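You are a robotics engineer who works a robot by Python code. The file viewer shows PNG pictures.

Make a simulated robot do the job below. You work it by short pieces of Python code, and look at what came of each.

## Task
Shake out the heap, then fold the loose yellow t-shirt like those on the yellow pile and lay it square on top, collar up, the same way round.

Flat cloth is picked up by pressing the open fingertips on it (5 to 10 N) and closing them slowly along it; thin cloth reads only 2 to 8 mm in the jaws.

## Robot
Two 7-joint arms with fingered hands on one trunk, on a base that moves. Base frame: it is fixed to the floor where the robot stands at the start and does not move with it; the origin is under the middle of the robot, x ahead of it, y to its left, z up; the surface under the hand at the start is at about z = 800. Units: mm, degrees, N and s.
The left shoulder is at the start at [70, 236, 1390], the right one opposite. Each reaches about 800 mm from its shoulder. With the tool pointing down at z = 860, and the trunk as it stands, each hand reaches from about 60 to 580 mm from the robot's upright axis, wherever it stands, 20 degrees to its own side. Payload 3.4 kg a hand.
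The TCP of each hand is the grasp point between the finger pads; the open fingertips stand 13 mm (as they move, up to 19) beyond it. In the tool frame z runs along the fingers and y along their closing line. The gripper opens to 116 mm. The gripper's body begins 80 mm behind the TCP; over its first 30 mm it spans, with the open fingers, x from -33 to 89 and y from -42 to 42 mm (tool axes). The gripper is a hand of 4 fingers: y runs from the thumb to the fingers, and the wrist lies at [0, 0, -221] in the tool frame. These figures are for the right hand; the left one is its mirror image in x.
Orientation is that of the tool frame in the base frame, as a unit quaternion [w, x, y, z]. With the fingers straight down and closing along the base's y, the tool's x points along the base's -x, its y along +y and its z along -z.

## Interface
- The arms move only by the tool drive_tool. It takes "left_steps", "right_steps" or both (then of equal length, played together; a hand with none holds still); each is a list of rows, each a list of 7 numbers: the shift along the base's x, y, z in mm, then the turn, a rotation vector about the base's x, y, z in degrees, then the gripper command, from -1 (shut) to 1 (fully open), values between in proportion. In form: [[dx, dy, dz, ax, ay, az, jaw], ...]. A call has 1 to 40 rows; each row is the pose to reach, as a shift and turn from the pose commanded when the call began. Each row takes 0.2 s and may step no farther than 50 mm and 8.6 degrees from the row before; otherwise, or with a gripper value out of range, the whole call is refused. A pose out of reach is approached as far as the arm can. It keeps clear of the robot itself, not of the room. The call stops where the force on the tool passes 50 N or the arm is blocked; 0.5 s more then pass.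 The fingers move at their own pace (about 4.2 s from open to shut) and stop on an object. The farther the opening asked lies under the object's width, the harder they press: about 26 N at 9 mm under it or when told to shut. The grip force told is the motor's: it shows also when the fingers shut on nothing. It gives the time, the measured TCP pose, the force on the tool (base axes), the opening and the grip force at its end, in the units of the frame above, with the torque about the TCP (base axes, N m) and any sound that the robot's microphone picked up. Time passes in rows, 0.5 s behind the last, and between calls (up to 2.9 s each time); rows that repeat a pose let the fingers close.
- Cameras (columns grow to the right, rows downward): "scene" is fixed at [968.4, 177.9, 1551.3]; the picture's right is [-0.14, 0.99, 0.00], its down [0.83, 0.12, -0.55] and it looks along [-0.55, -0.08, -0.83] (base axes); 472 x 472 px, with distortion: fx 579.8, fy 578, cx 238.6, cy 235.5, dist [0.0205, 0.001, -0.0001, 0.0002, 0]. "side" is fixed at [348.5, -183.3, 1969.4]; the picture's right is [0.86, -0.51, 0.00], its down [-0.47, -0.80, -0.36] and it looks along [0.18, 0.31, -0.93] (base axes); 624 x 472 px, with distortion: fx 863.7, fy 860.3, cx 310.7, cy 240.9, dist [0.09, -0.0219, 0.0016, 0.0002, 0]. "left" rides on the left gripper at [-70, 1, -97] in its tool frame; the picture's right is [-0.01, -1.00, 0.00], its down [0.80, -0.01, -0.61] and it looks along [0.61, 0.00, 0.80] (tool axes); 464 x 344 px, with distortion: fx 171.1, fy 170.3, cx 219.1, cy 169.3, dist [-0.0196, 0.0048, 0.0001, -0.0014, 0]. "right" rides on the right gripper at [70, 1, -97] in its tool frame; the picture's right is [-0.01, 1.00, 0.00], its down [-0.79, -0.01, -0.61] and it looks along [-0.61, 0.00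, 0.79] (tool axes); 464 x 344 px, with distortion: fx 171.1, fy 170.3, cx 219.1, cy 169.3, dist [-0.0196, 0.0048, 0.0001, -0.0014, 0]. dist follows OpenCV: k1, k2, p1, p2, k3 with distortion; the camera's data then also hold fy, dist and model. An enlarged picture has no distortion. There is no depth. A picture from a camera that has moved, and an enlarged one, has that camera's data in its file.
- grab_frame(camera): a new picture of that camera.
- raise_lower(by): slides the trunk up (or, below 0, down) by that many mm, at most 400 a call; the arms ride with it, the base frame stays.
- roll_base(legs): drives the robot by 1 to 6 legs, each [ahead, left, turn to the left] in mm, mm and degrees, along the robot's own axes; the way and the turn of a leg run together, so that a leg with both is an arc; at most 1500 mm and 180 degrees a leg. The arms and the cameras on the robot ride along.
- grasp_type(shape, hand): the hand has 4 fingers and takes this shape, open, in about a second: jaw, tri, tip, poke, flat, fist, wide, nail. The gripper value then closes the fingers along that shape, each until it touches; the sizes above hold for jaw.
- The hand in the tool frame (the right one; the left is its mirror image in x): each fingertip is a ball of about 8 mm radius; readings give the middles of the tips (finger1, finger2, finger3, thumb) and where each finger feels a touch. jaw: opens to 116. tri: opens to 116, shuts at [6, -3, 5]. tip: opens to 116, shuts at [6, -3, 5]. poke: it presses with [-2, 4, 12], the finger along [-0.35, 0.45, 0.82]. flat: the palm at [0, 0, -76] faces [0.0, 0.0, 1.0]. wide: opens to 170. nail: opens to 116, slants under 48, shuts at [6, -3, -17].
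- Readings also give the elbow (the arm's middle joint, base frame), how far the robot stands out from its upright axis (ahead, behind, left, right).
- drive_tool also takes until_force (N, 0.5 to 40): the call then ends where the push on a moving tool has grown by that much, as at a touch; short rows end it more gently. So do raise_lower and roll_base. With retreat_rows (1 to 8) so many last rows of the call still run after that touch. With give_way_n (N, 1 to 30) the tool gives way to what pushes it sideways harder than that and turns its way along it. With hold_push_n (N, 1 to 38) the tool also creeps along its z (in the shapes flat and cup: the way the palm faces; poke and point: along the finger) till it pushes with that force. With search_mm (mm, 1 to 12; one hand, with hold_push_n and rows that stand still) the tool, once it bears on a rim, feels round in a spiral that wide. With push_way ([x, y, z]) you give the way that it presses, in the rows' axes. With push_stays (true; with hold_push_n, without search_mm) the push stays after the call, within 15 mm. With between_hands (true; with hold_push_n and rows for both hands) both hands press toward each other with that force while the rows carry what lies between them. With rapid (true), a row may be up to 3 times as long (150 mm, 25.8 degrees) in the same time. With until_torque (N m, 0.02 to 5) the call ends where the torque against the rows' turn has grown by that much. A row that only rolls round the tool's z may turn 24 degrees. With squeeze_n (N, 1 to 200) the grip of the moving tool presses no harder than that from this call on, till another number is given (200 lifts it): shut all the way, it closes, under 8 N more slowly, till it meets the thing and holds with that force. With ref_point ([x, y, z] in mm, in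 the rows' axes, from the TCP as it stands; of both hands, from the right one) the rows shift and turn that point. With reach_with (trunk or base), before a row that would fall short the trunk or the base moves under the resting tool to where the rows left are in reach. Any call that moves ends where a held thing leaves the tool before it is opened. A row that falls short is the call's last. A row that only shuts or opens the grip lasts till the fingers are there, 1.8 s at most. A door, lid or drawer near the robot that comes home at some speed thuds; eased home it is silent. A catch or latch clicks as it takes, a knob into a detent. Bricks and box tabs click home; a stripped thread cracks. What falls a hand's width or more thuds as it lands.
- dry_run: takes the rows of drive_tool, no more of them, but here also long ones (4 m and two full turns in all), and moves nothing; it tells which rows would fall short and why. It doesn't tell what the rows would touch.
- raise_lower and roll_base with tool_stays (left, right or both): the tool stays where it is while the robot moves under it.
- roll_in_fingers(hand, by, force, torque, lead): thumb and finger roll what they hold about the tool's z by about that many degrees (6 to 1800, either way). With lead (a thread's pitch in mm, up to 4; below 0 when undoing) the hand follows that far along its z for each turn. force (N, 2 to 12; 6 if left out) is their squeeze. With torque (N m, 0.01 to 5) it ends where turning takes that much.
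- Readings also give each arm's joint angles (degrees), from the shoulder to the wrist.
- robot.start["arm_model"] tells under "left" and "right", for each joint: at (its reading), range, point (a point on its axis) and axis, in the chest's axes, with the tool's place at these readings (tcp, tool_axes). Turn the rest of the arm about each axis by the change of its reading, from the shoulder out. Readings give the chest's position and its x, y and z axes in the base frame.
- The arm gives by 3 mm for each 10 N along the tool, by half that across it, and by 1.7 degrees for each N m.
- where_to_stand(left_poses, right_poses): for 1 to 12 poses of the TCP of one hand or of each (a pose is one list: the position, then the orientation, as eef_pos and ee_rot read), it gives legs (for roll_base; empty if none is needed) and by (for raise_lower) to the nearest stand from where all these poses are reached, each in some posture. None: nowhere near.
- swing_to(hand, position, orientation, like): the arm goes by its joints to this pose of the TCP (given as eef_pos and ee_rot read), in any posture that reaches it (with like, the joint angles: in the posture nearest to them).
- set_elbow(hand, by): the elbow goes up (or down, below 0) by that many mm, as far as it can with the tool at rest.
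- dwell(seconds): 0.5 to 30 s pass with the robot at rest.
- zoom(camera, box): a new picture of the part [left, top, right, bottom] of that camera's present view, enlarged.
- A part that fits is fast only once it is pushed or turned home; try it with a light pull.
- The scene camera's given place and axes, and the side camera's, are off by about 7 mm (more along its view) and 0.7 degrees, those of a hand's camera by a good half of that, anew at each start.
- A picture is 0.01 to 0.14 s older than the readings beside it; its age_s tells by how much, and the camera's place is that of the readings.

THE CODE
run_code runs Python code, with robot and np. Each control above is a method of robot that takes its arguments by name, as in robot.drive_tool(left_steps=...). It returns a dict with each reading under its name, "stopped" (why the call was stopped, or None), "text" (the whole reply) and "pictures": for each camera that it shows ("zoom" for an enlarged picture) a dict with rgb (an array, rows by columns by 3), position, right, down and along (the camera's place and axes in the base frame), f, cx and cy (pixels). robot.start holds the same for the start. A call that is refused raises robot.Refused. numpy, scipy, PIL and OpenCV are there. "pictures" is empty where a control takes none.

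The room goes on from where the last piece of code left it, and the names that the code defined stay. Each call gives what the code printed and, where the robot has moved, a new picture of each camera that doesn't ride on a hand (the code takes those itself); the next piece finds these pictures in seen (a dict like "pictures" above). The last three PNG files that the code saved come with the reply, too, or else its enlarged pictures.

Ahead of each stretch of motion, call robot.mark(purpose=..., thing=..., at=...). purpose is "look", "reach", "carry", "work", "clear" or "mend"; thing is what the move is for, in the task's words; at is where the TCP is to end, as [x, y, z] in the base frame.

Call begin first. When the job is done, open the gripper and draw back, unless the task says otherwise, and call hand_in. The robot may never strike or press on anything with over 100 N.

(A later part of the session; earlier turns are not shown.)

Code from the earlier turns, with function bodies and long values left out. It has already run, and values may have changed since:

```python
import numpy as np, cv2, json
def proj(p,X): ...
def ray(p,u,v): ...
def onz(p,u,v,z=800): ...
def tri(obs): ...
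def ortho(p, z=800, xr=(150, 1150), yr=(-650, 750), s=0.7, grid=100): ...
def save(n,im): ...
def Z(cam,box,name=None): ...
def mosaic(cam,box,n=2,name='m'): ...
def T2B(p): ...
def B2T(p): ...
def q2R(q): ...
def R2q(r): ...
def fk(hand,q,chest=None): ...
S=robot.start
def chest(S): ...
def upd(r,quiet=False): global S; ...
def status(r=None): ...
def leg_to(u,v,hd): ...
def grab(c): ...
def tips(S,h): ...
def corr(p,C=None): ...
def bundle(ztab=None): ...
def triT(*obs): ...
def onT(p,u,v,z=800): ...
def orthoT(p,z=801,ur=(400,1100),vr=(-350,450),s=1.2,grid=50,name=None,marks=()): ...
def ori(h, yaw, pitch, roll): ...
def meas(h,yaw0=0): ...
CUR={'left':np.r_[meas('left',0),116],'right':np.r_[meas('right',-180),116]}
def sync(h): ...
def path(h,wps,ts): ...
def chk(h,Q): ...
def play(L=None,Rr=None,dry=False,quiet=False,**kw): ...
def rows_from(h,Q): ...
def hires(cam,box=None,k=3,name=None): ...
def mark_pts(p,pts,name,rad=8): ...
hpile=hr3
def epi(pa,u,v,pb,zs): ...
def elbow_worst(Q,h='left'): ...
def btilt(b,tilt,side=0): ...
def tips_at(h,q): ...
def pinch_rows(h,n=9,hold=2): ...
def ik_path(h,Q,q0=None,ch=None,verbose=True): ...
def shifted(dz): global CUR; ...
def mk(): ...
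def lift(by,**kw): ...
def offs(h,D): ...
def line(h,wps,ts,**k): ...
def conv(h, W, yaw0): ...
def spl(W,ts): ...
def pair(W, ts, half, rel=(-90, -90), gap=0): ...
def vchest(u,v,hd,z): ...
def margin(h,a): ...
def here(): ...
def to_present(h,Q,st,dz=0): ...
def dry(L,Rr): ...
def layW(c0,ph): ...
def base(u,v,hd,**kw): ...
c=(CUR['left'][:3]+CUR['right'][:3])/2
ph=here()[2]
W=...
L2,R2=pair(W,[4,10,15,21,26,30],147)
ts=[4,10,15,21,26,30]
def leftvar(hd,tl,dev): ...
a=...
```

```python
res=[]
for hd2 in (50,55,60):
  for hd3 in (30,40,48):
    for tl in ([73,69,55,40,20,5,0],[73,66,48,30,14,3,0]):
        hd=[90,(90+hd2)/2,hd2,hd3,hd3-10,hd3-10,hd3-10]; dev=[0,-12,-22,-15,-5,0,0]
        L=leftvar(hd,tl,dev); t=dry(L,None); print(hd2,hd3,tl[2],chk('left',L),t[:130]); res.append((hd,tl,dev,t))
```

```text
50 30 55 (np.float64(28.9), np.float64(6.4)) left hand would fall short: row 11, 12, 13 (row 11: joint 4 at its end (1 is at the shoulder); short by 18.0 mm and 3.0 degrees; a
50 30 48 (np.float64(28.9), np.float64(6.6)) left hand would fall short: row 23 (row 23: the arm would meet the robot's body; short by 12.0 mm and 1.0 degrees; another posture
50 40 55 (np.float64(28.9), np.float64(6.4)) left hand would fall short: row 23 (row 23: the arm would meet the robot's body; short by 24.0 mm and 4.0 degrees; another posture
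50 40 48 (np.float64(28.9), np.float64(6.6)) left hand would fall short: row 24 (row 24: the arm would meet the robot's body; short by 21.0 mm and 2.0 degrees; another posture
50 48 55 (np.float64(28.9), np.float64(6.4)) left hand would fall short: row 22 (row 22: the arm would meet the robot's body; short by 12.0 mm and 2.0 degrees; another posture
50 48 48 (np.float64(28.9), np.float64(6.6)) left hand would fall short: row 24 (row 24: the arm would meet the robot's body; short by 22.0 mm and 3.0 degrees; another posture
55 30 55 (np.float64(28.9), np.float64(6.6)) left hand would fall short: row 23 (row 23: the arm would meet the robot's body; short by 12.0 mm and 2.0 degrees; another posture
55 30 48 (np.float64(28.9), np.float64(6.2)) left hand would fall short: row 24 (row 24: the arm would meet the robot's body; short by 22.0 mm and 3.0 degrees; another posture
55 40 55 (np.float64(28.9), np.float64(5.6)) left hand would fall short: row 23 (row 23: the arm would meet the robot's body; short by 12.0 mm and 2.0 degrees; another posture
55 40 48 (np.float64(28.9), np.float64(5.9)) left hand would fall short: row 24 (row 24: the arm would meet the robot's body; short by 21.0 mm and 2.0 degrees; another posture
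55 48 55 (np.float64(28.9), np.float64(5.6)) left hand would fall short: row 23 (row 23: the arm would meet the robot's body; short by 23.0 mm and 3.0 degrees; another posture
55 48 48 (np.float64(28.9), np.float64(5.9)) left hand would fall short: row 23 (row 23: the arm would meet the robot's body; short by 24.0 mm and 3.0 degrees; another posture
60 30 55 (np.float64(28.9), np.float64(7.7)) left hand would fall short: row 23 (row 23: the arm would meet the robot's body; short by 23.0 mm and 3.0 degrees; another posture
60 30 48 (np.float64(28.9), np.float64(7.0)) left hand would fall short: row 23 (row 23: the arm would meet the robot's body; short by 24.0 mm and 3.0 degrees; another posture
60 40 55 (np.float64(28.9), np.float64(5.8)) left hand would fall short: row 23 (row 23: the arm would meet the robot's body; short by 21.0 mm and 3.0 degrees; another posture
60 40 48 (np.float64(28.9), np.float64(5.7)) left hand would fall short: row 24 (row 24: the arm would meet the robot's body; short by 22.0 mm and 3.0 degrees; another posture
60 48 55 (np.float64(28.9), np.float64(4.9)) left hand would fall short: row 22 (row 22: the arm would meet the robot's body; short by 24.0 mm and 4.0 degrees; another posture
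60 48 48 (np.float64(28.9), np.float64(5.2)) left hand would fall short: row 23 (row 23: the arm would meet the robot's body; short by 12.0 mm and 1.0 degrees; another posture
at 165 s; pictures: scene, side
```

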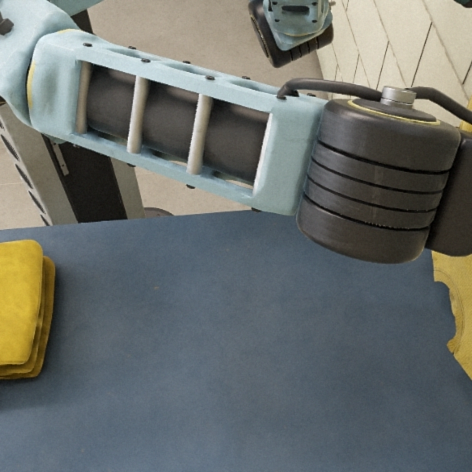

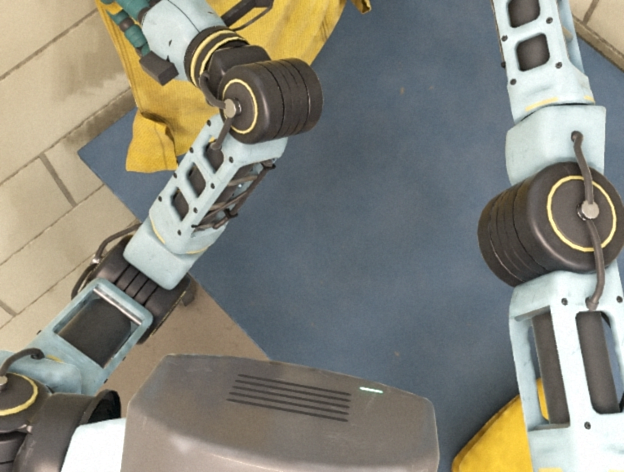

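```python
L=leftvar([90,72,55,48,40,40,40],[73,69,55,40,20,5,0],[0,-10,-20,-14,-5,0,0])
robot.mark(purpose='work',thing='lay the t-shirt flat, front down',at=T2B([815,-195,815]).tolist())
r=play(L[:17],R2[:17])
r=upd(robot.set_elbow(hand='left',by=110))
hs21=hires('scene',None,2,'hs'); hd21=hires('side',None,1.5,'hd')
```

```text
t 169.9 stopped None | base [299.1, -198.2, 47.8] T [ 252.9 -260.7 1269.8]
left T [520.8 -25.1 972.3] z [0.39, 0.39, -0.84] y [0.1, 0.88, 0.46] F [-0.6, 1.2, -0.8] gap 10.9 gf 26.0 elbowT [ 169.8  -95.7 1003. ] q [-12.8, -7.0, -48.1, 130.4, -41.4, -100.3, 71.0]
right T [814.7 -28.4 973.7] z [0.01, 0.6, -0.8] y [-0.01, -0.8, -0.6] F [-1.2, 1.2, -1.4] gap 10.5 gf 26.9 elbowT [ 714.3 -440.  1235. ] q [81.9, 45.6, -99.4, 86.2, -83.1, 38.6, -19.7]
   left joints allow a turn about the tool's z of : [270.0, 0.0]
   right joints allow a turn about the tool's z of : [220.0, -150.0]
["left joints allow a turn about the tool's z of: [270.0, 0.0]", "right joints allow a turn about the tool's z of: [220.0, -150.0]"]
t 171.2 stopped None | base [299.1, -198.2, 47.8] T [ 253.2 -260.2 1269.2]
left T [520.9 -25.  972.3] z [0.39, 0.39, -0.83] y [0.1, 0.88, 0.46] F [-0.5, 1.4, -1.1] gap 10.9 gf 25.7 elbowT [ 220.1   50.8 1010. ] q [15.1, 13.0, -62.3, 130.6, -13.9, -115.1, 99.9]
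right T [814.5 -28.3 973.9] z [0.01, 0.6, -0.8] y [-0.01, -0.8, -0.6] F [-1.7, 1.2, -1.0] gap 10.5 gf 25.8 elbowT [ 714.3 -440.  1235. ] q [82.0, 45.8, -99.4, 86.5, -83.2, 38.6, -19.5]
   left hand out of reach, approached as far as the arm can : row 1
at 171 s; pictures: scene, side, hs.png, hd.png
```

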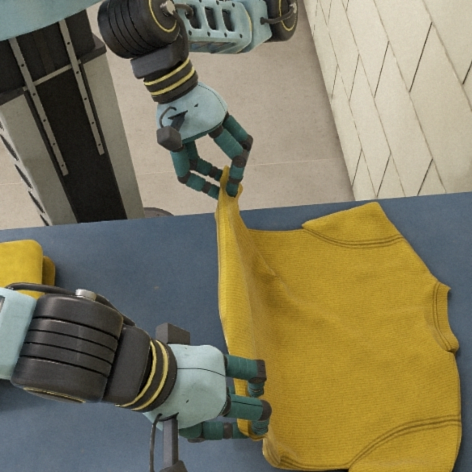

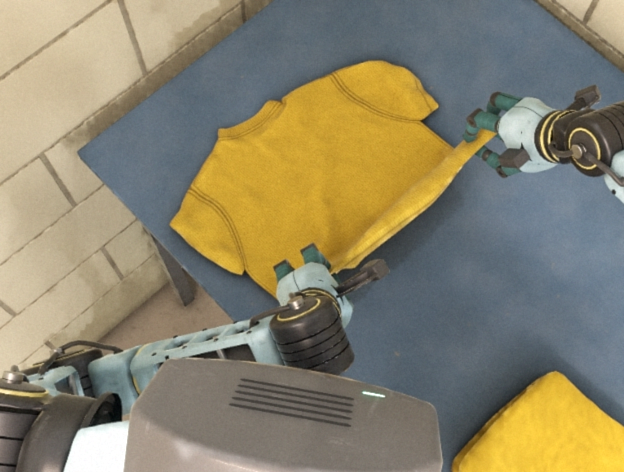

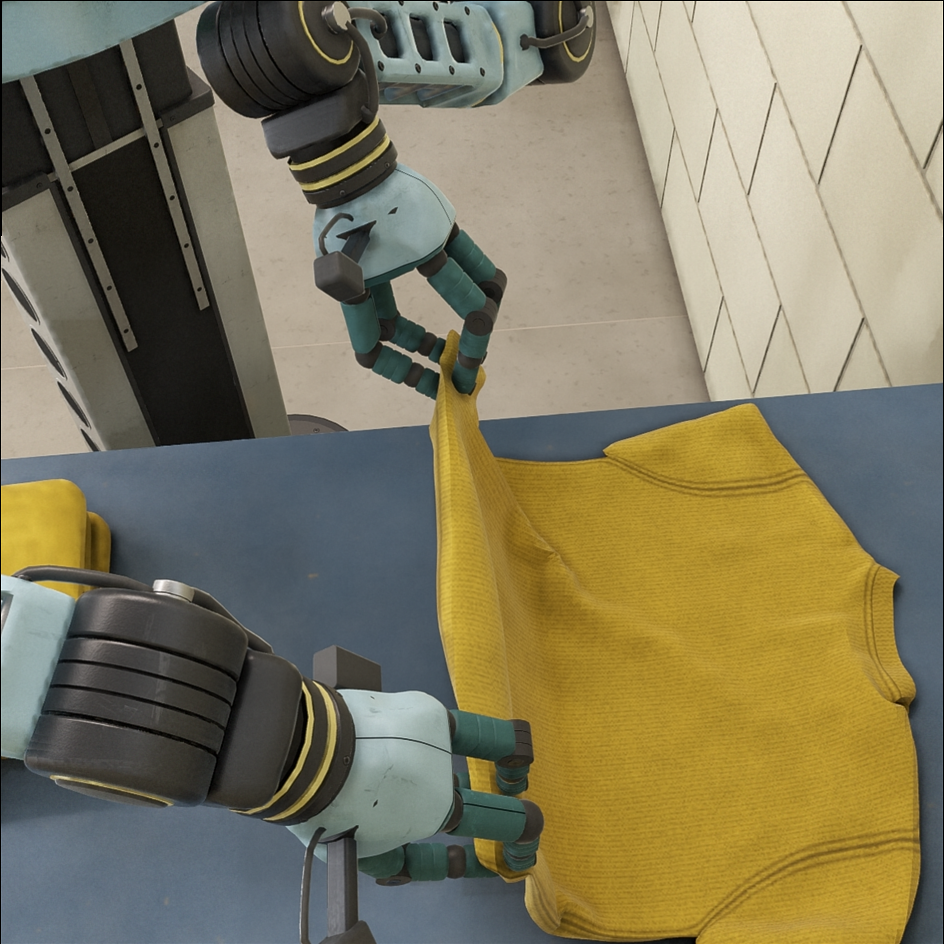

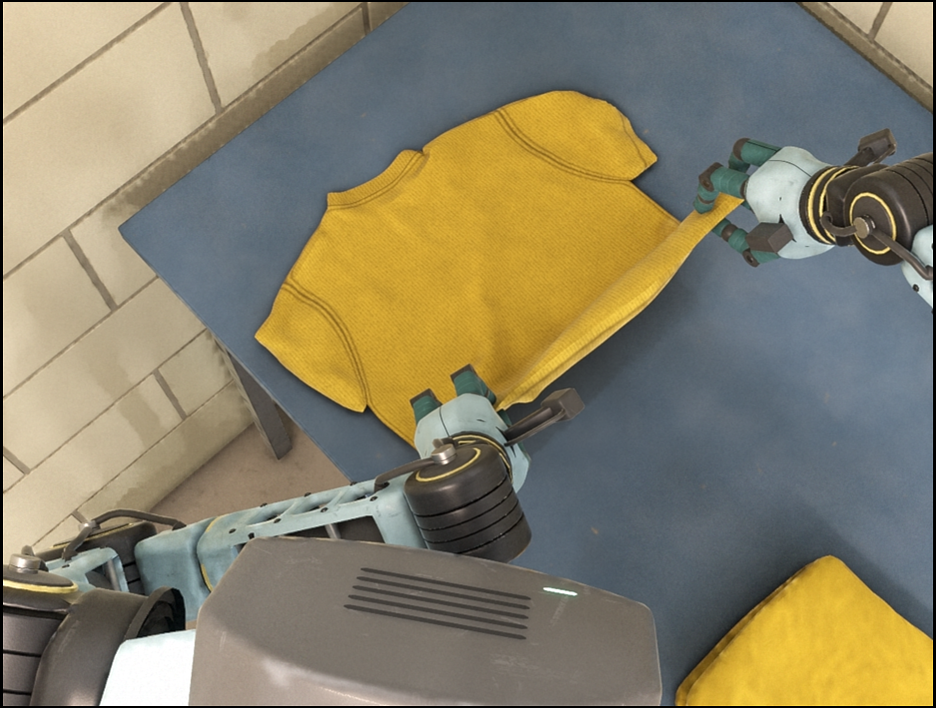

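```python
print(onT(hs21,895,575,805),onT(hs21,915,700,805))
Lr=L[17:].copy(); Rr_=R2[17:].copy()
print(dry(Lr,Rr_)); a=ik_path('left',Lr); print(a[::3])
```

```text
[612.7 284.  805. ] [708.4 269.8 805. ]
left hand would fall short: row 10 (row 10: the arm would meet the robot's body; short by 9.0 mm and 2.0 degrees; another posture of the arm reaches the last pose; with reach_with the robot looks for a place from which the rows are in reach)
left end q [  13.7   -6.1  -66.7   90.3   10.4 -101.1  123.6] elbow [ 265.4  -31.7 1010.7] max elbow v 77 min elbow z 1008 err 0.3
[[  23.3   15.6  -68.6  127.4   -2.  -114.3  113.1  241.    76.7 1025.3
     0.3]
 [  19.3    9.   -69.8  117.     2.1 -109.8  120.5  245.3   41.3 1014.
     0. ]
 [  15.3    0.8  -68.9  103.9    5.2 -105.8  124.2  253.5   -1.1 1008.3
     0. ]
 [  13.9   -4.1  -67.6   94.7    8.4 -102.6  124.4  261.1  -23.8 1009.3
     0.2]
 [  13.7   -6.1  -66.7   90.3   10.4 -101.1  123.6  265.4  -31.7 1010.7
     0. ]]
at 171 s; pictures: scene, side
```

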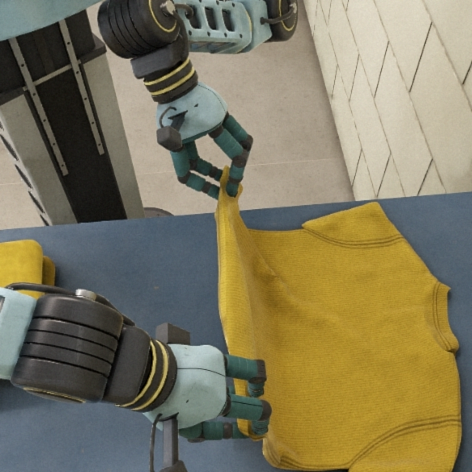

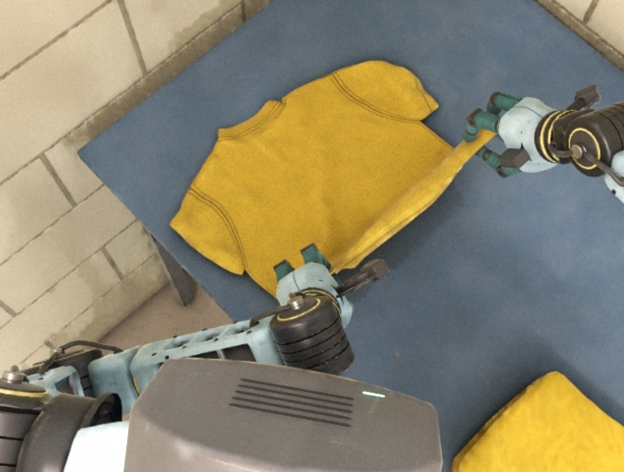

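```python
cR=CUR['right']; cL=CUR['left']
best=None
for zmid,hd,tl,uu in [(905,40,20,521),(905,70,22,521),(905,10,20,521),(905,40,10,521),(905,90,24,521),(905,40,20,528),(905,0,10,528)]:
    Wc=[[668,-28,974,90,37],[668+uu-521,-100,zmid,90,22],[668+uu-521,-172,838,90,5],[668+uu-521,-195,821,90,0]]
    _,Rq=pair(Wc,[5,10,15],147)
    mid=conv('left',[[uu,-100,zmid,hd,tl,-hd-4,0]],cL[3])[0]
    Lq=path('left',[mid,[uu,-172,838,0,mid[4]/4,mid[5]/4,0],[uu,-195,821,0,0,0,0]],[5,10,15])
    t=dry(Lq,Rq); print(hd,tl,uu,chk('left',Lq),t[:120])
    if best is None and t.startswith('every'): best=(Lq,Rq)
```

```text
40 20 521 (np.float64(26.7), np.float64(4.1)) left hand would fall short: row 11 (row 11: the arm would meet the robot's body; short by 9.0 mm and 1.0 degrees; anothe
70 22 521 (np.float64(26.7), np.float64(4.5)) left hand would fall short: row 5, 6, 7, 8, 9, 10, 11, 12, 13, 14, 15 (row 5: the arm would meet the robot's body; short
10 20 521 (np.float64(26.7), np.float64(6.4)) left hand would fall short: row 12 (row 12: the arm would meet the robot's body; short by 7.0 mm and 1.0 degrees; anothe
40 10 521 (np.float64(26.7), np.float64(6.7)) left hand would fall short: row 12 (row 12: the arm would meet the robot's body; short by 8.0 mm and 1.0 degrees; anothe
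90 24 521 (np.float64(26.7), np.float64(6.8)) left hand would fall short: row 3, 4, 5, 6, 7, 8, 9, 10, 11, 12, 13, 14, 15 (row 3: the arm would meet the robot's body;
40 20 528 (np.float64(26.7), np.float64(4.1)) left hand would fall short: row 11 (row 11: the arm would meet the robot's body; short by 6.0 mm and 1.0 degrees; anothe
0 10 528 (np.float64(26.7), np.float64(8.3)) left hand would fall short: row 12 (row 12: the arm would meet the robot's body; short by 8.0 mm and 1.0 degrees; anothe
at 171 s; pictures: scene, side
```

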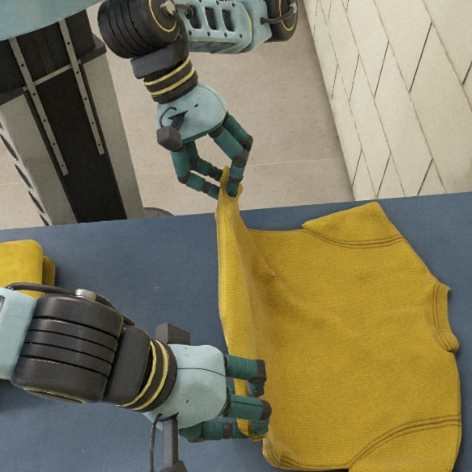

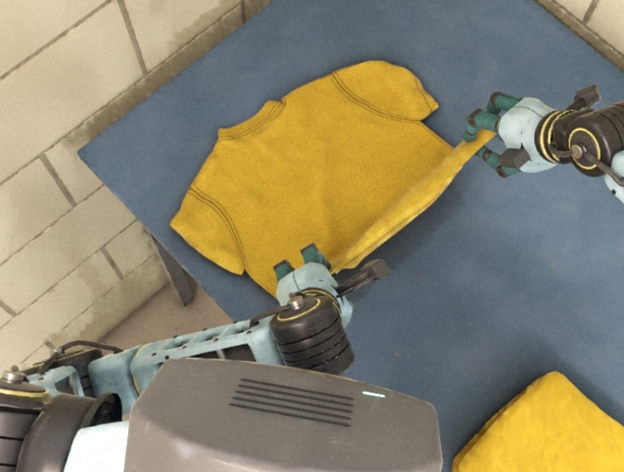

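```python
Wc=[[668,-28,974,90,37],[668,-100,905,90,22],[668,-172,838,90,5],[668,-195,821,90,0]]
_,Rq=pair(Wc,[5,10,15],147)
mid=conv('left',[[521,-100,905,40,18,-44,0]],cL[3])[0]
Lq=path('left',[mid,[521,-172,838,0,mid[4]/4,mid[5]/4,0],[521,-195,821,0,0,0,0]],[5,10,15])
r=play(Lq[:8],Rq[:8],quiet=True)
r=upd(robot.set_elbow(hand='left',by=130))
t=dry(Lq[8:],Rq[8:]); print(t)
if t.startswith('every'): r=play(Lq[8:],Rq[8:])
hs21=hires('scene',None,2,'hs'); hd21=hires('side',None,1.5,'hd')
```

```text
["left joints allow a turn about the tool's z of: [350.0, -20.0]", "right joints allow a turn about the tool's z of: [190.0, -150.0]"]
t 175.4 stopped None | base [299.1, -198.2, 47.8] T [ 253.6 -260.4 1269.5]
left T [ 520.5 -149.1  859.8] z [0.11, 0.1, -0.99] y [0.01, 0.99, 0.1] F [0.1, 0.1, -0.4] gap 11.1 gf 25.8 elbowT [ 370.7  103.3 1132. ] q [61.3, 4.4, -104.2, 104.6, 49.7, -86.3, 160.6]
right T [ 814.2 -152.3  860.9] z [0.01, 0.19, -0.98] y [-0.0, -0.98, -0.19] F [-0.5, 0.8, -1.2] gap 10.4 gf 25.7 elbowT [ 712.2 -444.6 1226. ] q [80.8, 46.2, -111.3, 84.2, -91.7, 50.9, -15.9]
every row is in reach
t 177.2 stopped None | base [299.1, -198.2, 47.8] T [ 253.9 -260.7 1269.4]
left T [ 520.4 -195.7  821. ] z [-0.0, 0.0, -1.0] y [-0.0, 1.0, 0.0] F [0.1, 0.3, 0.0] gap 11.1 gf 26.8 elbowT [ 375.1   64.3 1109. ] q [55.2, -2.7, -103.8, 90.8, 54.4, -81.0, 156.1]
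right T [ 814.5 -198.2  822.4] z [0.01, 0.0, -1.0] y [-0.0, -1.0, -0.0] F [0.0, 0.7, 0.1] gap 10.5 gf 26.6 elbowT [ 711.6 -434.2 1215. ] q [78.6, 43.5, -115.0, 79.8, -94.1, 55.8, -15.3]
   left joints allow a turn about the tool's z of : [340.0, -40.0]
   right joints allow a turn about the tool's z of : [190.0, -150.0]
["left joints allow a turn about the tool's z of: [340.0, -40.0]", "right joints allow a turn about the tool's z of: [190.0, -150.0]"]
at 177 s; pictures: scene, side, hs.png, hd.png
```

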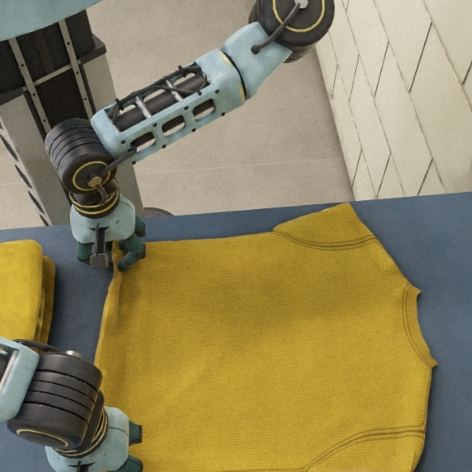

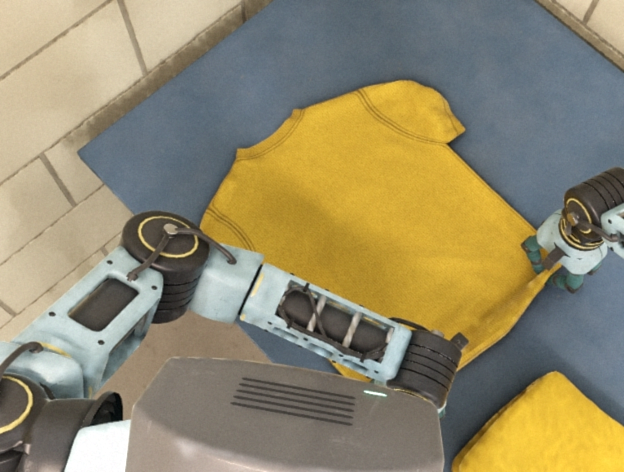

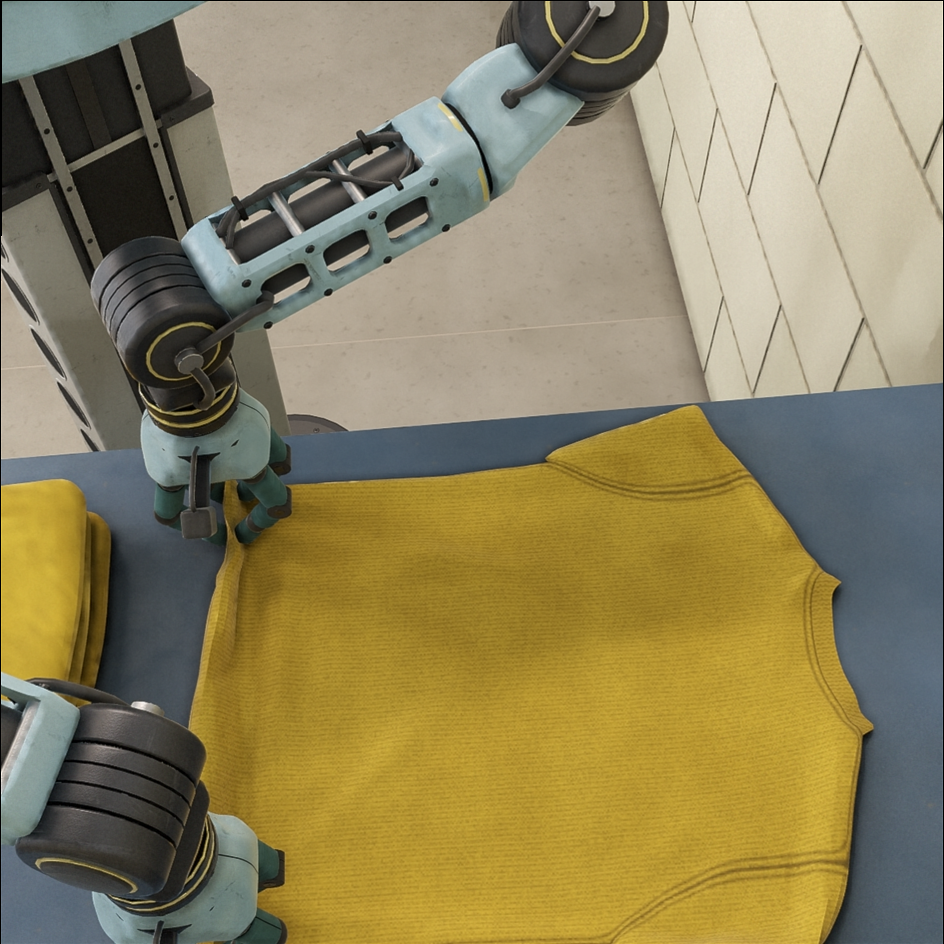

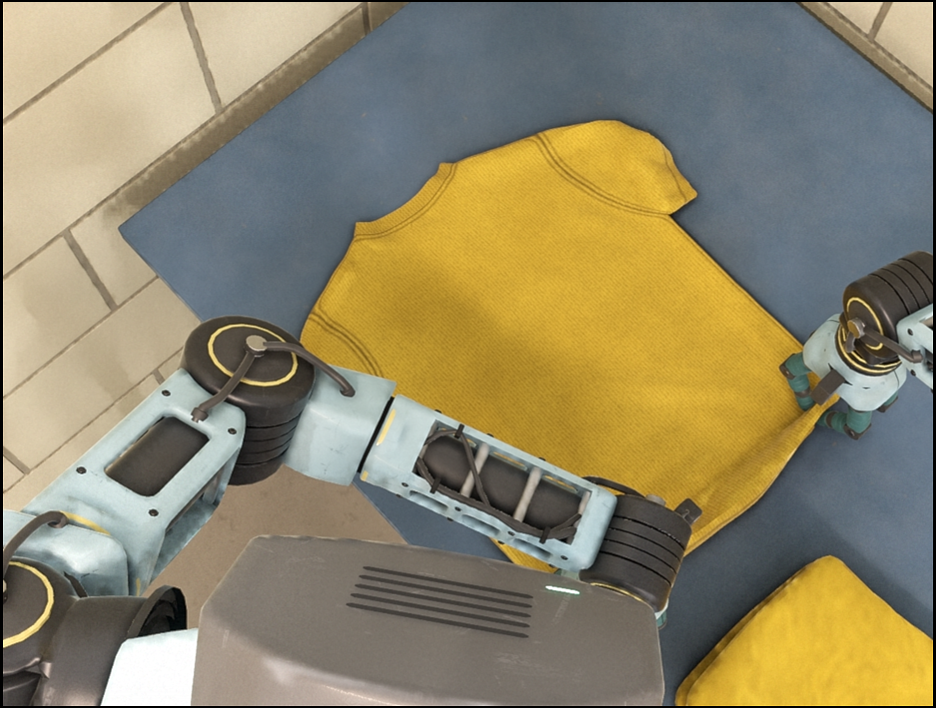

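```python
robot.mark(purpose='clear',thing='hem corners of the t-shirt',at=T2B([800,-225,930]).tolist())
QL=path('left',[[521,-197,817,0,0,0,8],[521,-216,816.5,0,0,0,42],[521,-218,835,0,0,0,46],[530,-190,930,-25,0,0,52]],[2,9,12,19])
QR=path('right',[[815,-199,816,0,0,0,8],[815,-218,815.5,0,0,0,42],[815,-220,835,0,0,0,46],[800,-225,930,-25,0,0,52]],[2,9,12,19])
print(dry(QL,QR)); r=play(QL,QR)
hs22=hires('scene',None,2,'hs'); hd22=hires('side',None,2,'hd')
```

```text
every row is in reach
t 181.7 stopped None | base [299.1, -198.2, 47.8] T [ 253.7 -260.8 1268.7]
left T [ 529.8 -189.9  930.3] z [0.0, -0.0, -1.0] y [0.42, 0.91, 0.0] F [-0.2, 0.1, -0.6] gap 50.8 gf 0.0 elbowT [ 397.5   85.8 1159. ] q [66.9, -1.5, -95.1, 102.6, 66.2, -90.9, 135.3]
right T [ 799.2 -228.6  932. ] z [0.01, -0.01, -1.0] y [-0.42, -0.91, 0.0] F [0.7, 0.0, -0.1] gap 50.8 gf 0.1 elbowT [ 705.2 -497.4 1266. ] q [92.9, 58.0, -113.7, 100.6, -93.5, 69.0, 13.1]
   left joints allow a turn about the tool's z of : [310.0, -60.0]
   right joints allow a turn about the tool's z of : [160.0, -180.0]
["left joints allow a turn about the tool's z of: [310.0, -60.0]", "right joints allow a turn about the tool's z of: [160.0, -180.0]"]
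at 182 s; pictures: scene, side, hs.png, hd.png
```

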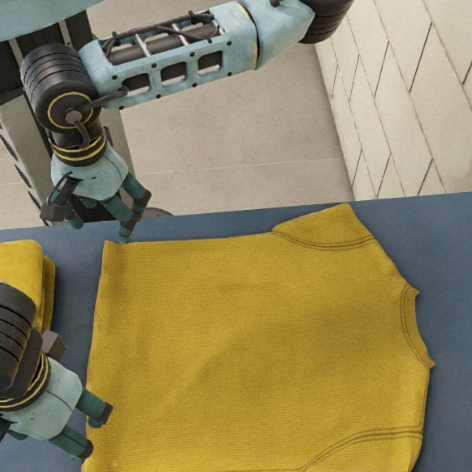

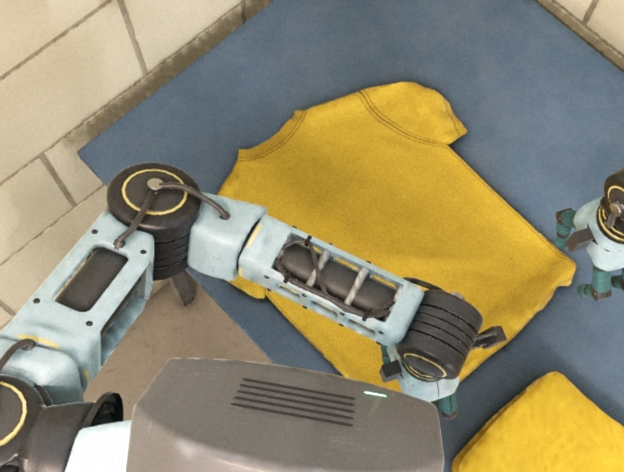

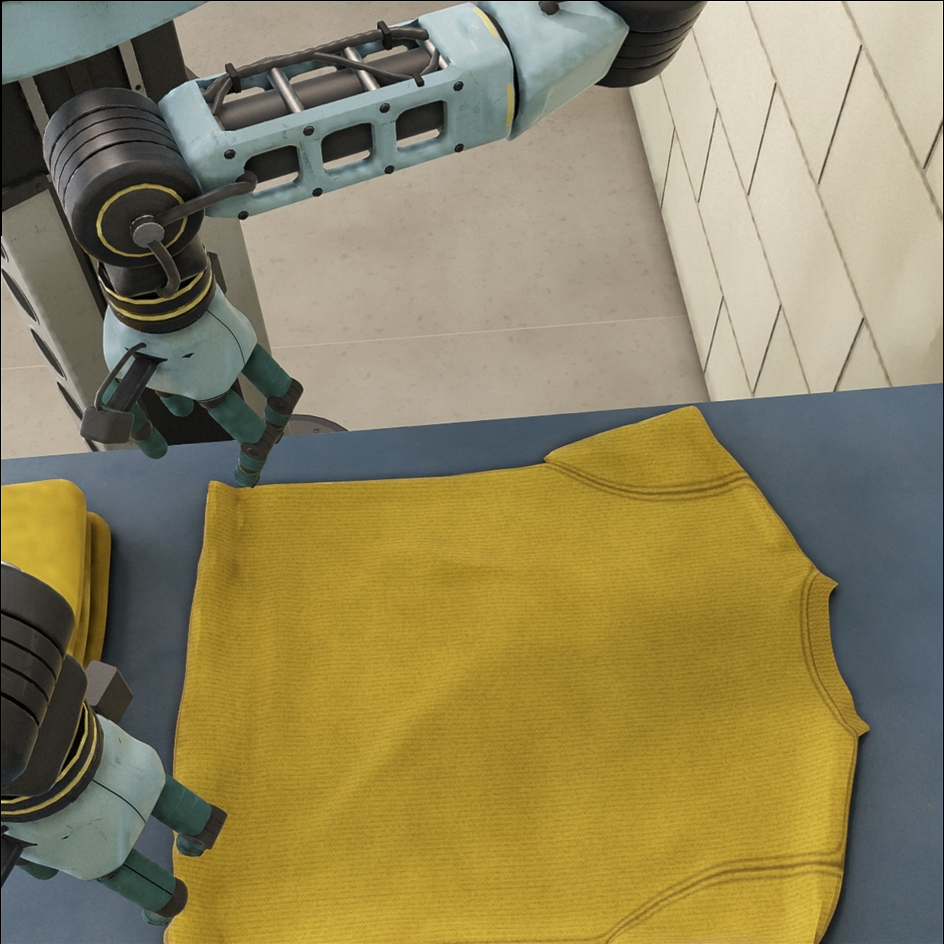

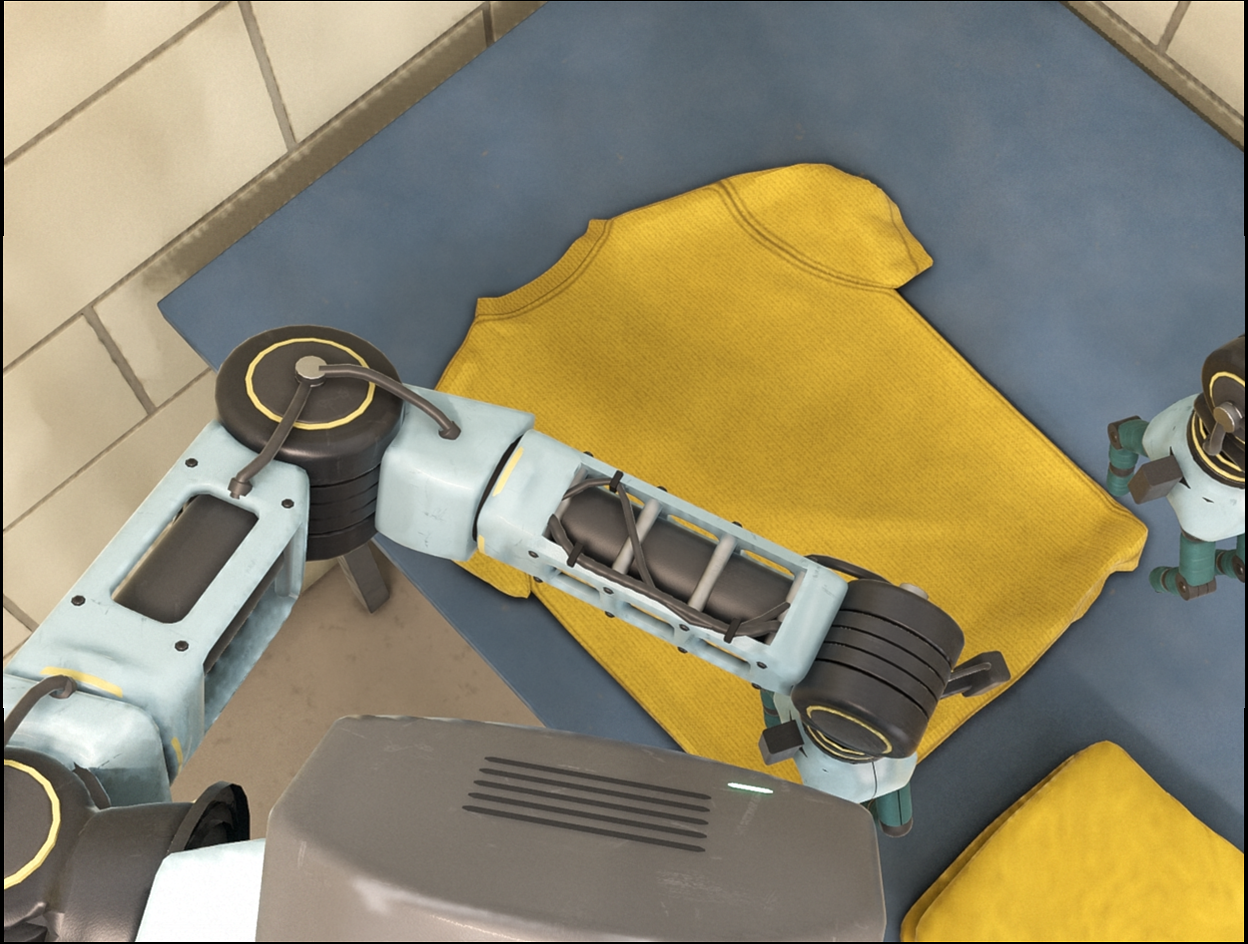

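```python
a=orthoT(hs22,805,(420,940),(-300,300),1.3,50); b=orthoT(hd22,805,(420,940),(-300,300),1.3,50)
save('o',np.hstack([a,b]))
hr22=hires('right',None,2.5,'hr'); 
save('pile',np.hstack([orthoT(p,857,(470,750),(-580,-260),2,20) for p in (hpile,hr22)]))
```

```text
at 182 s; pictures: o.png, hr.png, pile.png
```

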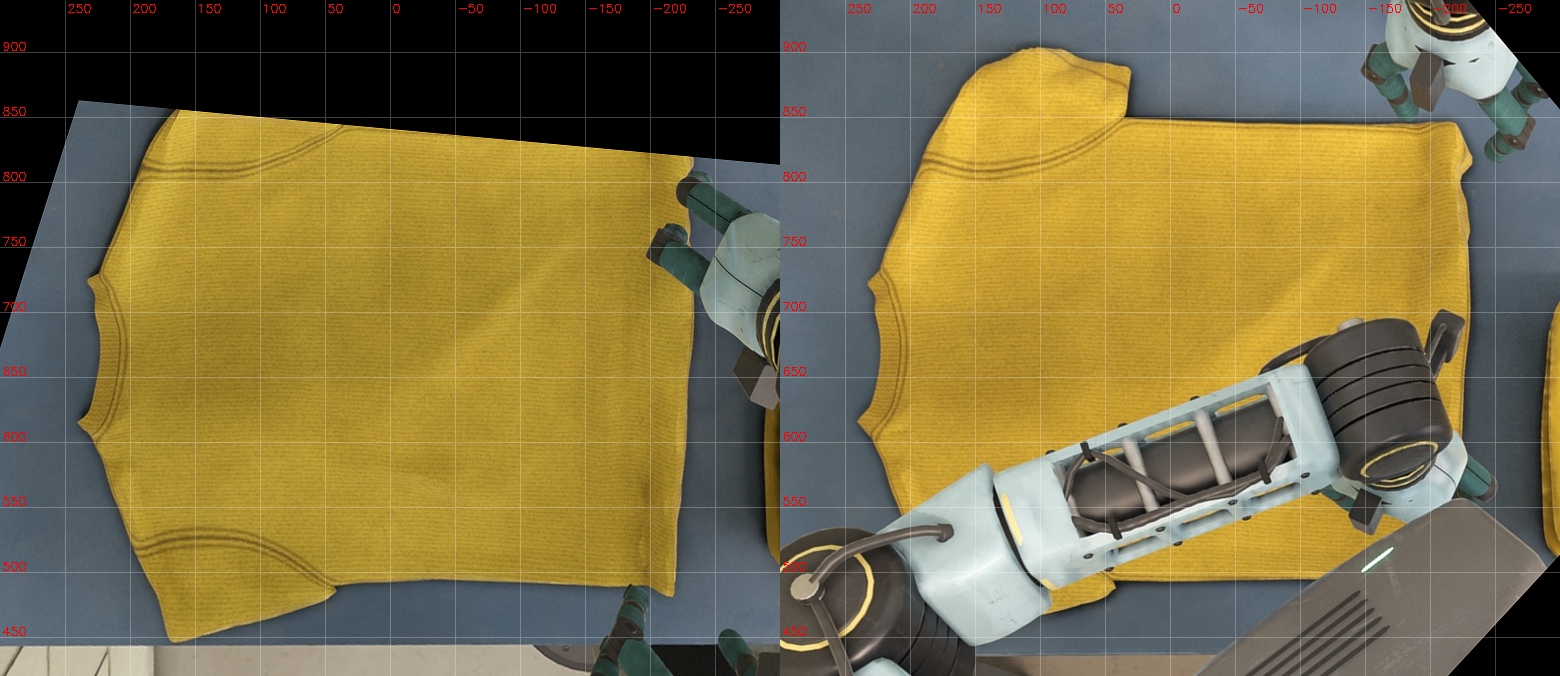

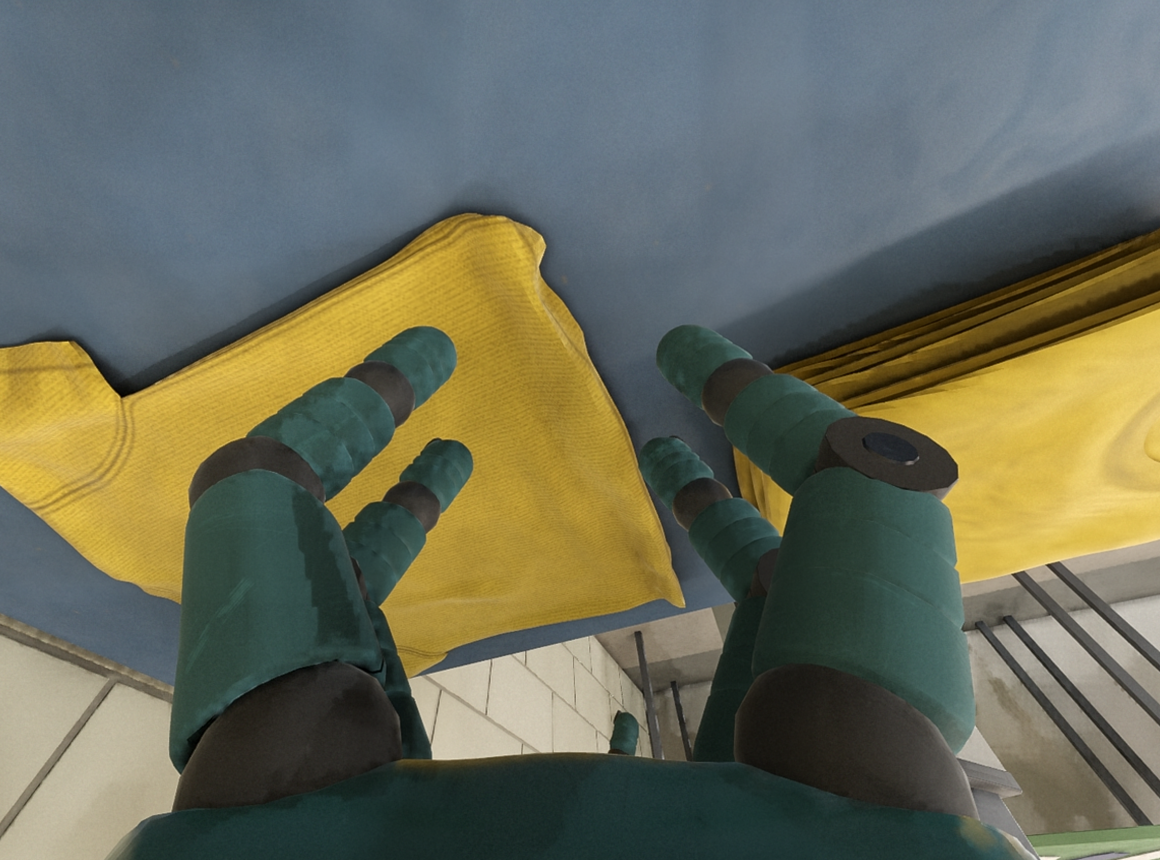

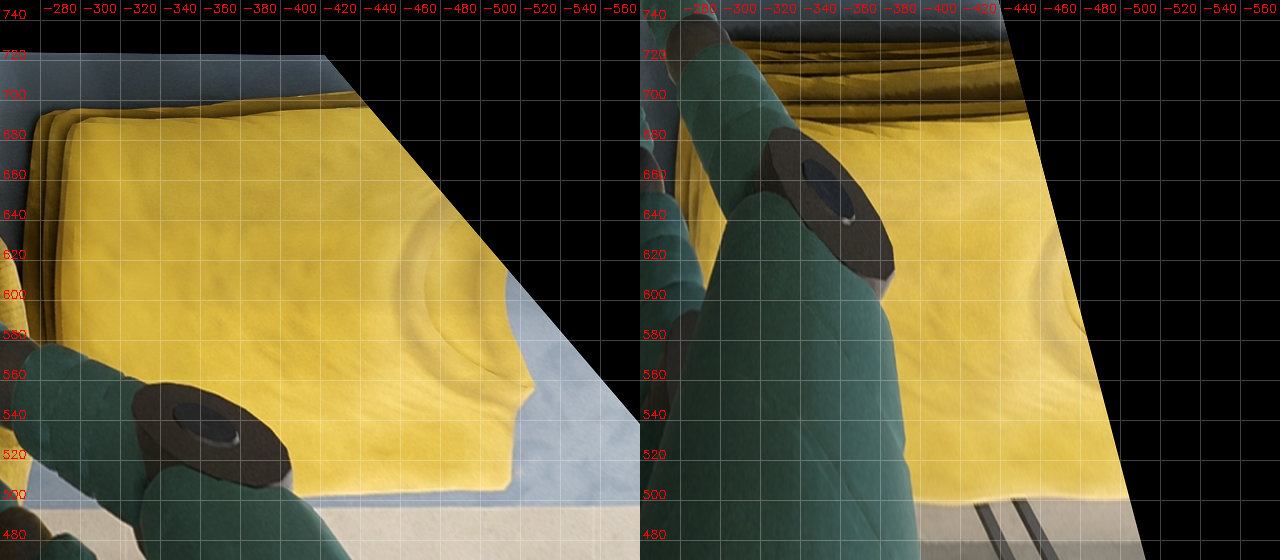

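```python
def fold_path(h,u0,v0,u1,v1,b0,b1,th,ztop,zend,n=14,z0=812.5):
    s=np.arange(1,n+1)/n; e=s*s*(3-2*s); a=np.pi*e
    u=u0+(u1-u0)*(1-np.cos(a))/2*0.6+(u1-u0)*e*0.4
    z=z0+(zend-z0)*e+(ztop-(z0+zend)/2)*np.sin(a)
    k=(u-u0)/(u1-u0)
    return np.c_[u,v0+(v1-v0)*k,z,b0+(b1-b0)*k,th*e,np.zeros(n),np.zeros(n)]
st=(305,-165,0)
farL=np.array([[869.5,119,812,-70,0,0,52]]); farR=np.array([[820,-193,812,-90,0,0,52]])
fL=fold_path('left',850,112,684,112,-70,-110,55,895,829,16); fR=fold_path('right',799.5,-193,736,-193,-90,-90,55,850,829,16)
nearL=np.array([[484,128,812,-107,0,0,52]]); nearR=np.array([[518,-190,812,-90,0,0,52]])
nL=fold_path('left',504,134,635,134,-107,-73,-40,880,827,16); nR=fold_path('right',538.5,-190,602,-190,-90,-90,-40,850,827,16)
up=[0,0,80,0,0,0,0]
L=np.vstack([farL+up,farL,fL[3::4],nearL+up,nearL,nL[3::4]]); Rr=np.vstack([farR+up,farR,fR[3::4],nearR+up,nearR,nR[3::4]])
for st in [(305,-165,0),(320,-180,0),(320,-165,0),(330,-200,0)]:
    Lp,Rp=to_present('left',L,st),to_present('right',Rr,st); print(st,dry(Lp,Rp))
    chv=vchest(*st,1270); c0=np.array([[st[0]+273,st[1]-104,930,-60,0,0,50]])
    full=spl(np.vstack([c0,L]),np.arange(1,len(L)+1)*4); a=ik_path('left',full,ch=chv,verbose=False); print(a[3::4,8].round(),a[:,10].max())
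```

```text
(305, -165, 0) left hand would fall short: row 7, 8 (row 7: joint 4 at its end (1 is at the shoulder); short by 96.0 mm and 25.0 degrees; another posture of the arm reaches the last pose; with reach_with the robot looks for a place from which the rows are in reach)
[216. 179. 254. 318. 328. 318. 344. 341. 342. 328. 283. 250.] 44.95888744431748
(320, -180, 0) left hand would fall short: row 7, 8 (row 7: joint 4 at its end (1 is at the shoulder); short by 99.0 mm and 26.0 degrees; another posture of the arm reaches the last pose; with reach_with the robot looks for a place from which the rows are in reach)
[220. 188. 253. 311. 319. 309. 326. 329. 329. 320. 279. 249.] 50.49877928477474
(320, -165, 0) left hand would fall short: row 7, 8 (row 7: joint 4 at its end (1 is at the shoulder); short by 105.0 mm and 28.0 degrees; another posture of the arm reaches the last pose; with reach_with the robot looks for a place from which the rows are in reach)
[230. 198. 263. 322. 330. 319. 343. 342. 343. 332. 289. 259.] 57.688158773417776
(330, -200, 0) left hand would fall short: row 7, 8 (row 7: joint 4 at its end (1 is at the shoulder); short by 94.0 mm and 25.0 degrees; another posture of the arm reaches the last pose; with reach_with the robot looks for a place from which the rows are in reach)
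[214. 184. 245. 298. 304. 295. 301. 310. 310. 304. 268. 240.] 46.00776611742762
at 182 s; pictures: scene, side
```

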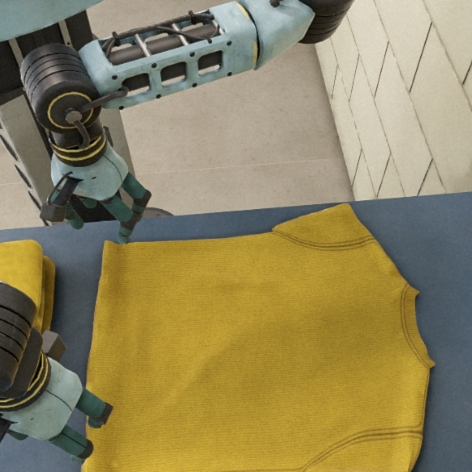

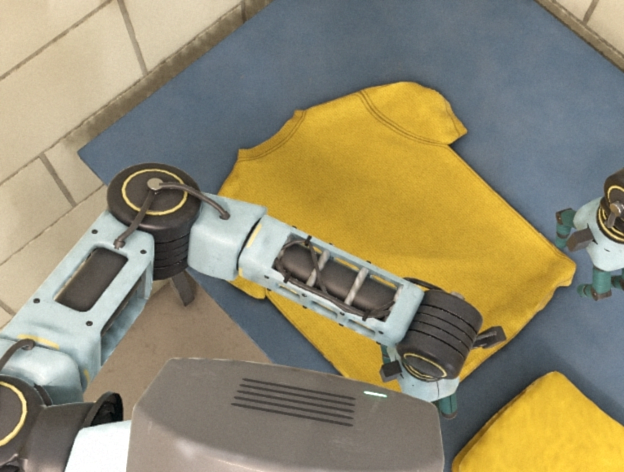

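```python
L=np.vstack([farL+up,farL,fL[3::4],[[640,125,880,-100,0,0,52]],[[500,128,860,-107,-15,0,52]],nearL,nL[1::4],nL[-1:]]); Rr=np.vstack([farR+up,farR,fR[3::4],[[660,-190,880,-90,0,0,52]],[[530,-190,860,-90,-10,0,52]],nearR,nR[1::4],nR[-1:]])
for st in [(320,-220,0),(320,-240,0),(330,-240,3),(335,-255,5),(310,-220,0)]:
    Lp,Rp=to_present('left',L,st),to_present('right',Rr,st); print(st,dry(Lp,Rp))
    chv=vchest(*st,1270); c0=np.array([[st[0]+273,st[1]-104,930,-60,0,0,50]])
    full=spl(np.vstack([c0,L]),np.arange(1,len(L)+1)*4); a=ik_path('left',full,ch=chv,verbose=False); print(a[3::4,8].round(),a[3::4,3].round(),a[3::4,5].round(),a[:,10].max())
```

```text
(320, -220, 0) every row is in reach
[191. 157. 225. 279. 286. 278. 286. 290. 290. 290. 290. 271. 228. 219.] [ 65.  50.  83. 119. 126. 118. 124. 133. 134. 132. 130. 106.  80.  75.] [-73. -64. -59. -47. -43. -52. -64. -65. -44. -48. -66. -85. -91. -92.] 0.47653170326865874
(320, -240, 0) every row is in reach
[175. 140. 210. 262. 268. 261. 268. 270. 269. 270. 270. 254. 212. 203.] [ 63.  47.  81. 117. 124. 116. 122. 131. 132. 130. 128. 105.  78.  73.] [-73. -64. -58. -44. -39. -50. -62. -63. -41. -45. -65. -85. -92. -93.] 0.491521254896542
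(330, -240, 3) every row is in reach
[175. 139. 211. 264. 270. 264. 270. 273. 272. 272. 273. 256. 213. 204.] [ 62.  46.  81. 117. 124. 116. 122. 131. 132. 131. 128. 104.  78.  73.] [-73. -65. -59. -45. -39. -48. -64. -66. -43. -47. -67. -86. -93. -94.] 0.4586767194165049
(335, -255, 5) every row is in reach
[161. 122. 198. 252. 258. 252. 258. 259. 257. 258. 260. 243. 200. 191.] [ 59.  42.  79. 115. 123. 115. 120. 129. 130. 129. 126. 102.  75.  71.] [-73. -65. -59. -44. -35. -45. -64. -66. -43. -47. -68. -87. -94. -95.] 0.48439744063524404
(310, -220, 0) every row is in reach
[182. 144. 219. 277. 285. 277. 285. 290. 290. 290. 289. 268. 222. 212.] [ 61.  44.  80. 117. 125. 117. 122. 132. 133. 131. 128. 104.  77.  72.] [-73. -65. -59. -47. -42. -51. -64. -66. -45. -48. -67. -85. -92. -93.] 0.48692682894344164
at 182 s; pictures: scene, side
```

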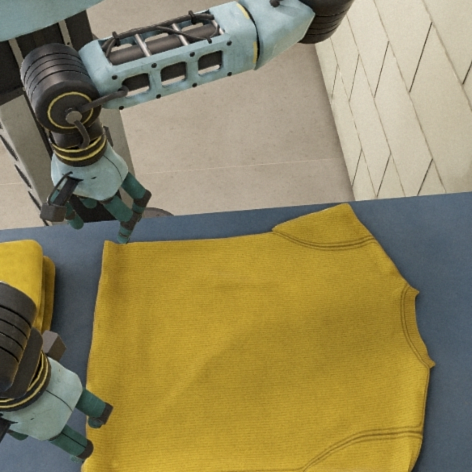

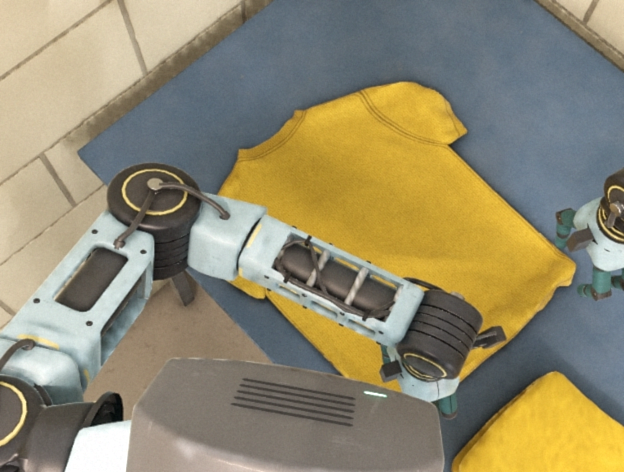

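```python
robot.mark(purpose='reach',thing='far sleeve and far hem corner of the t-shirt',at=T2B([820,-193,812]).tolist())
base(315,-220,0); status()
hpl=hires('left',None,2.5,'hl'); hpr=hires('right',None,2.5,'hr')
save('pile',np.hstack([orthoT(p,857,(470,750),(-580,-260),2,20) for p in (hpl,hpr)]))
```

```text
base at [ 316.9 -219.8    0. ] None
t 183.9 stopped None | base [358.2, -142.9, 13.0] T [ 321.5 -221.4 1268.7]
left T [ 588.3 -321.3  930.6] z [0.0, 0.0, -1.0] y [0.87, 0.5, 0.0] F [0.1, 0.2, -0.5] gap 50.8 gf 0.0 elbowT [ 637.8  -20.  1159. ] q [66.9, -1.7, -95.1, 102.4, 66.4, -91.0, 134.8]
right T [ 787.8 -506.2  932.4] z [0.01, -0.01, -1.0] y [-0.86, -0.51, 0.0] F [0.1, -1.0, 0.1] gap 50.8 gf 0.2 elbowT [ 556.8 -673.5 1266. ] q [92.9, 57.9, -113.7, 100.6, -93.5, 69.0, 13.0]
   left joints allow a turn about the tool's z of : [310.0, -60.0]
   right joints allow a turn about the tool's z of : [160.0, -180.0]
   left_mean force : [0.17, 0.34, 6.6]
   right_mean force : [0.66, -0.27, 6.68]
   stopped in row 5 (left hand) : the force on the tool changed by as much as was asked; the commanded pose now lies on the row's line, as far along as the tool got
   left_touch : [None, [23.0, 7.9, 11.6], None, None]
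   stopped in row 5 (right hand) : the force on the tool changed by as much as was asked; the commanded pose now lies on the row's line, as far along as the tool got
   right hand out of reach, approached as far as the arm can : row 16 (row 16: the arm is stretched; short by 4.0 mm and 1.0 degrees)
   left hand out of reach, approached as far as the arm can : row 1
at 184 s; pictures: scene, side, hl.png, hr.png, pile.png
```

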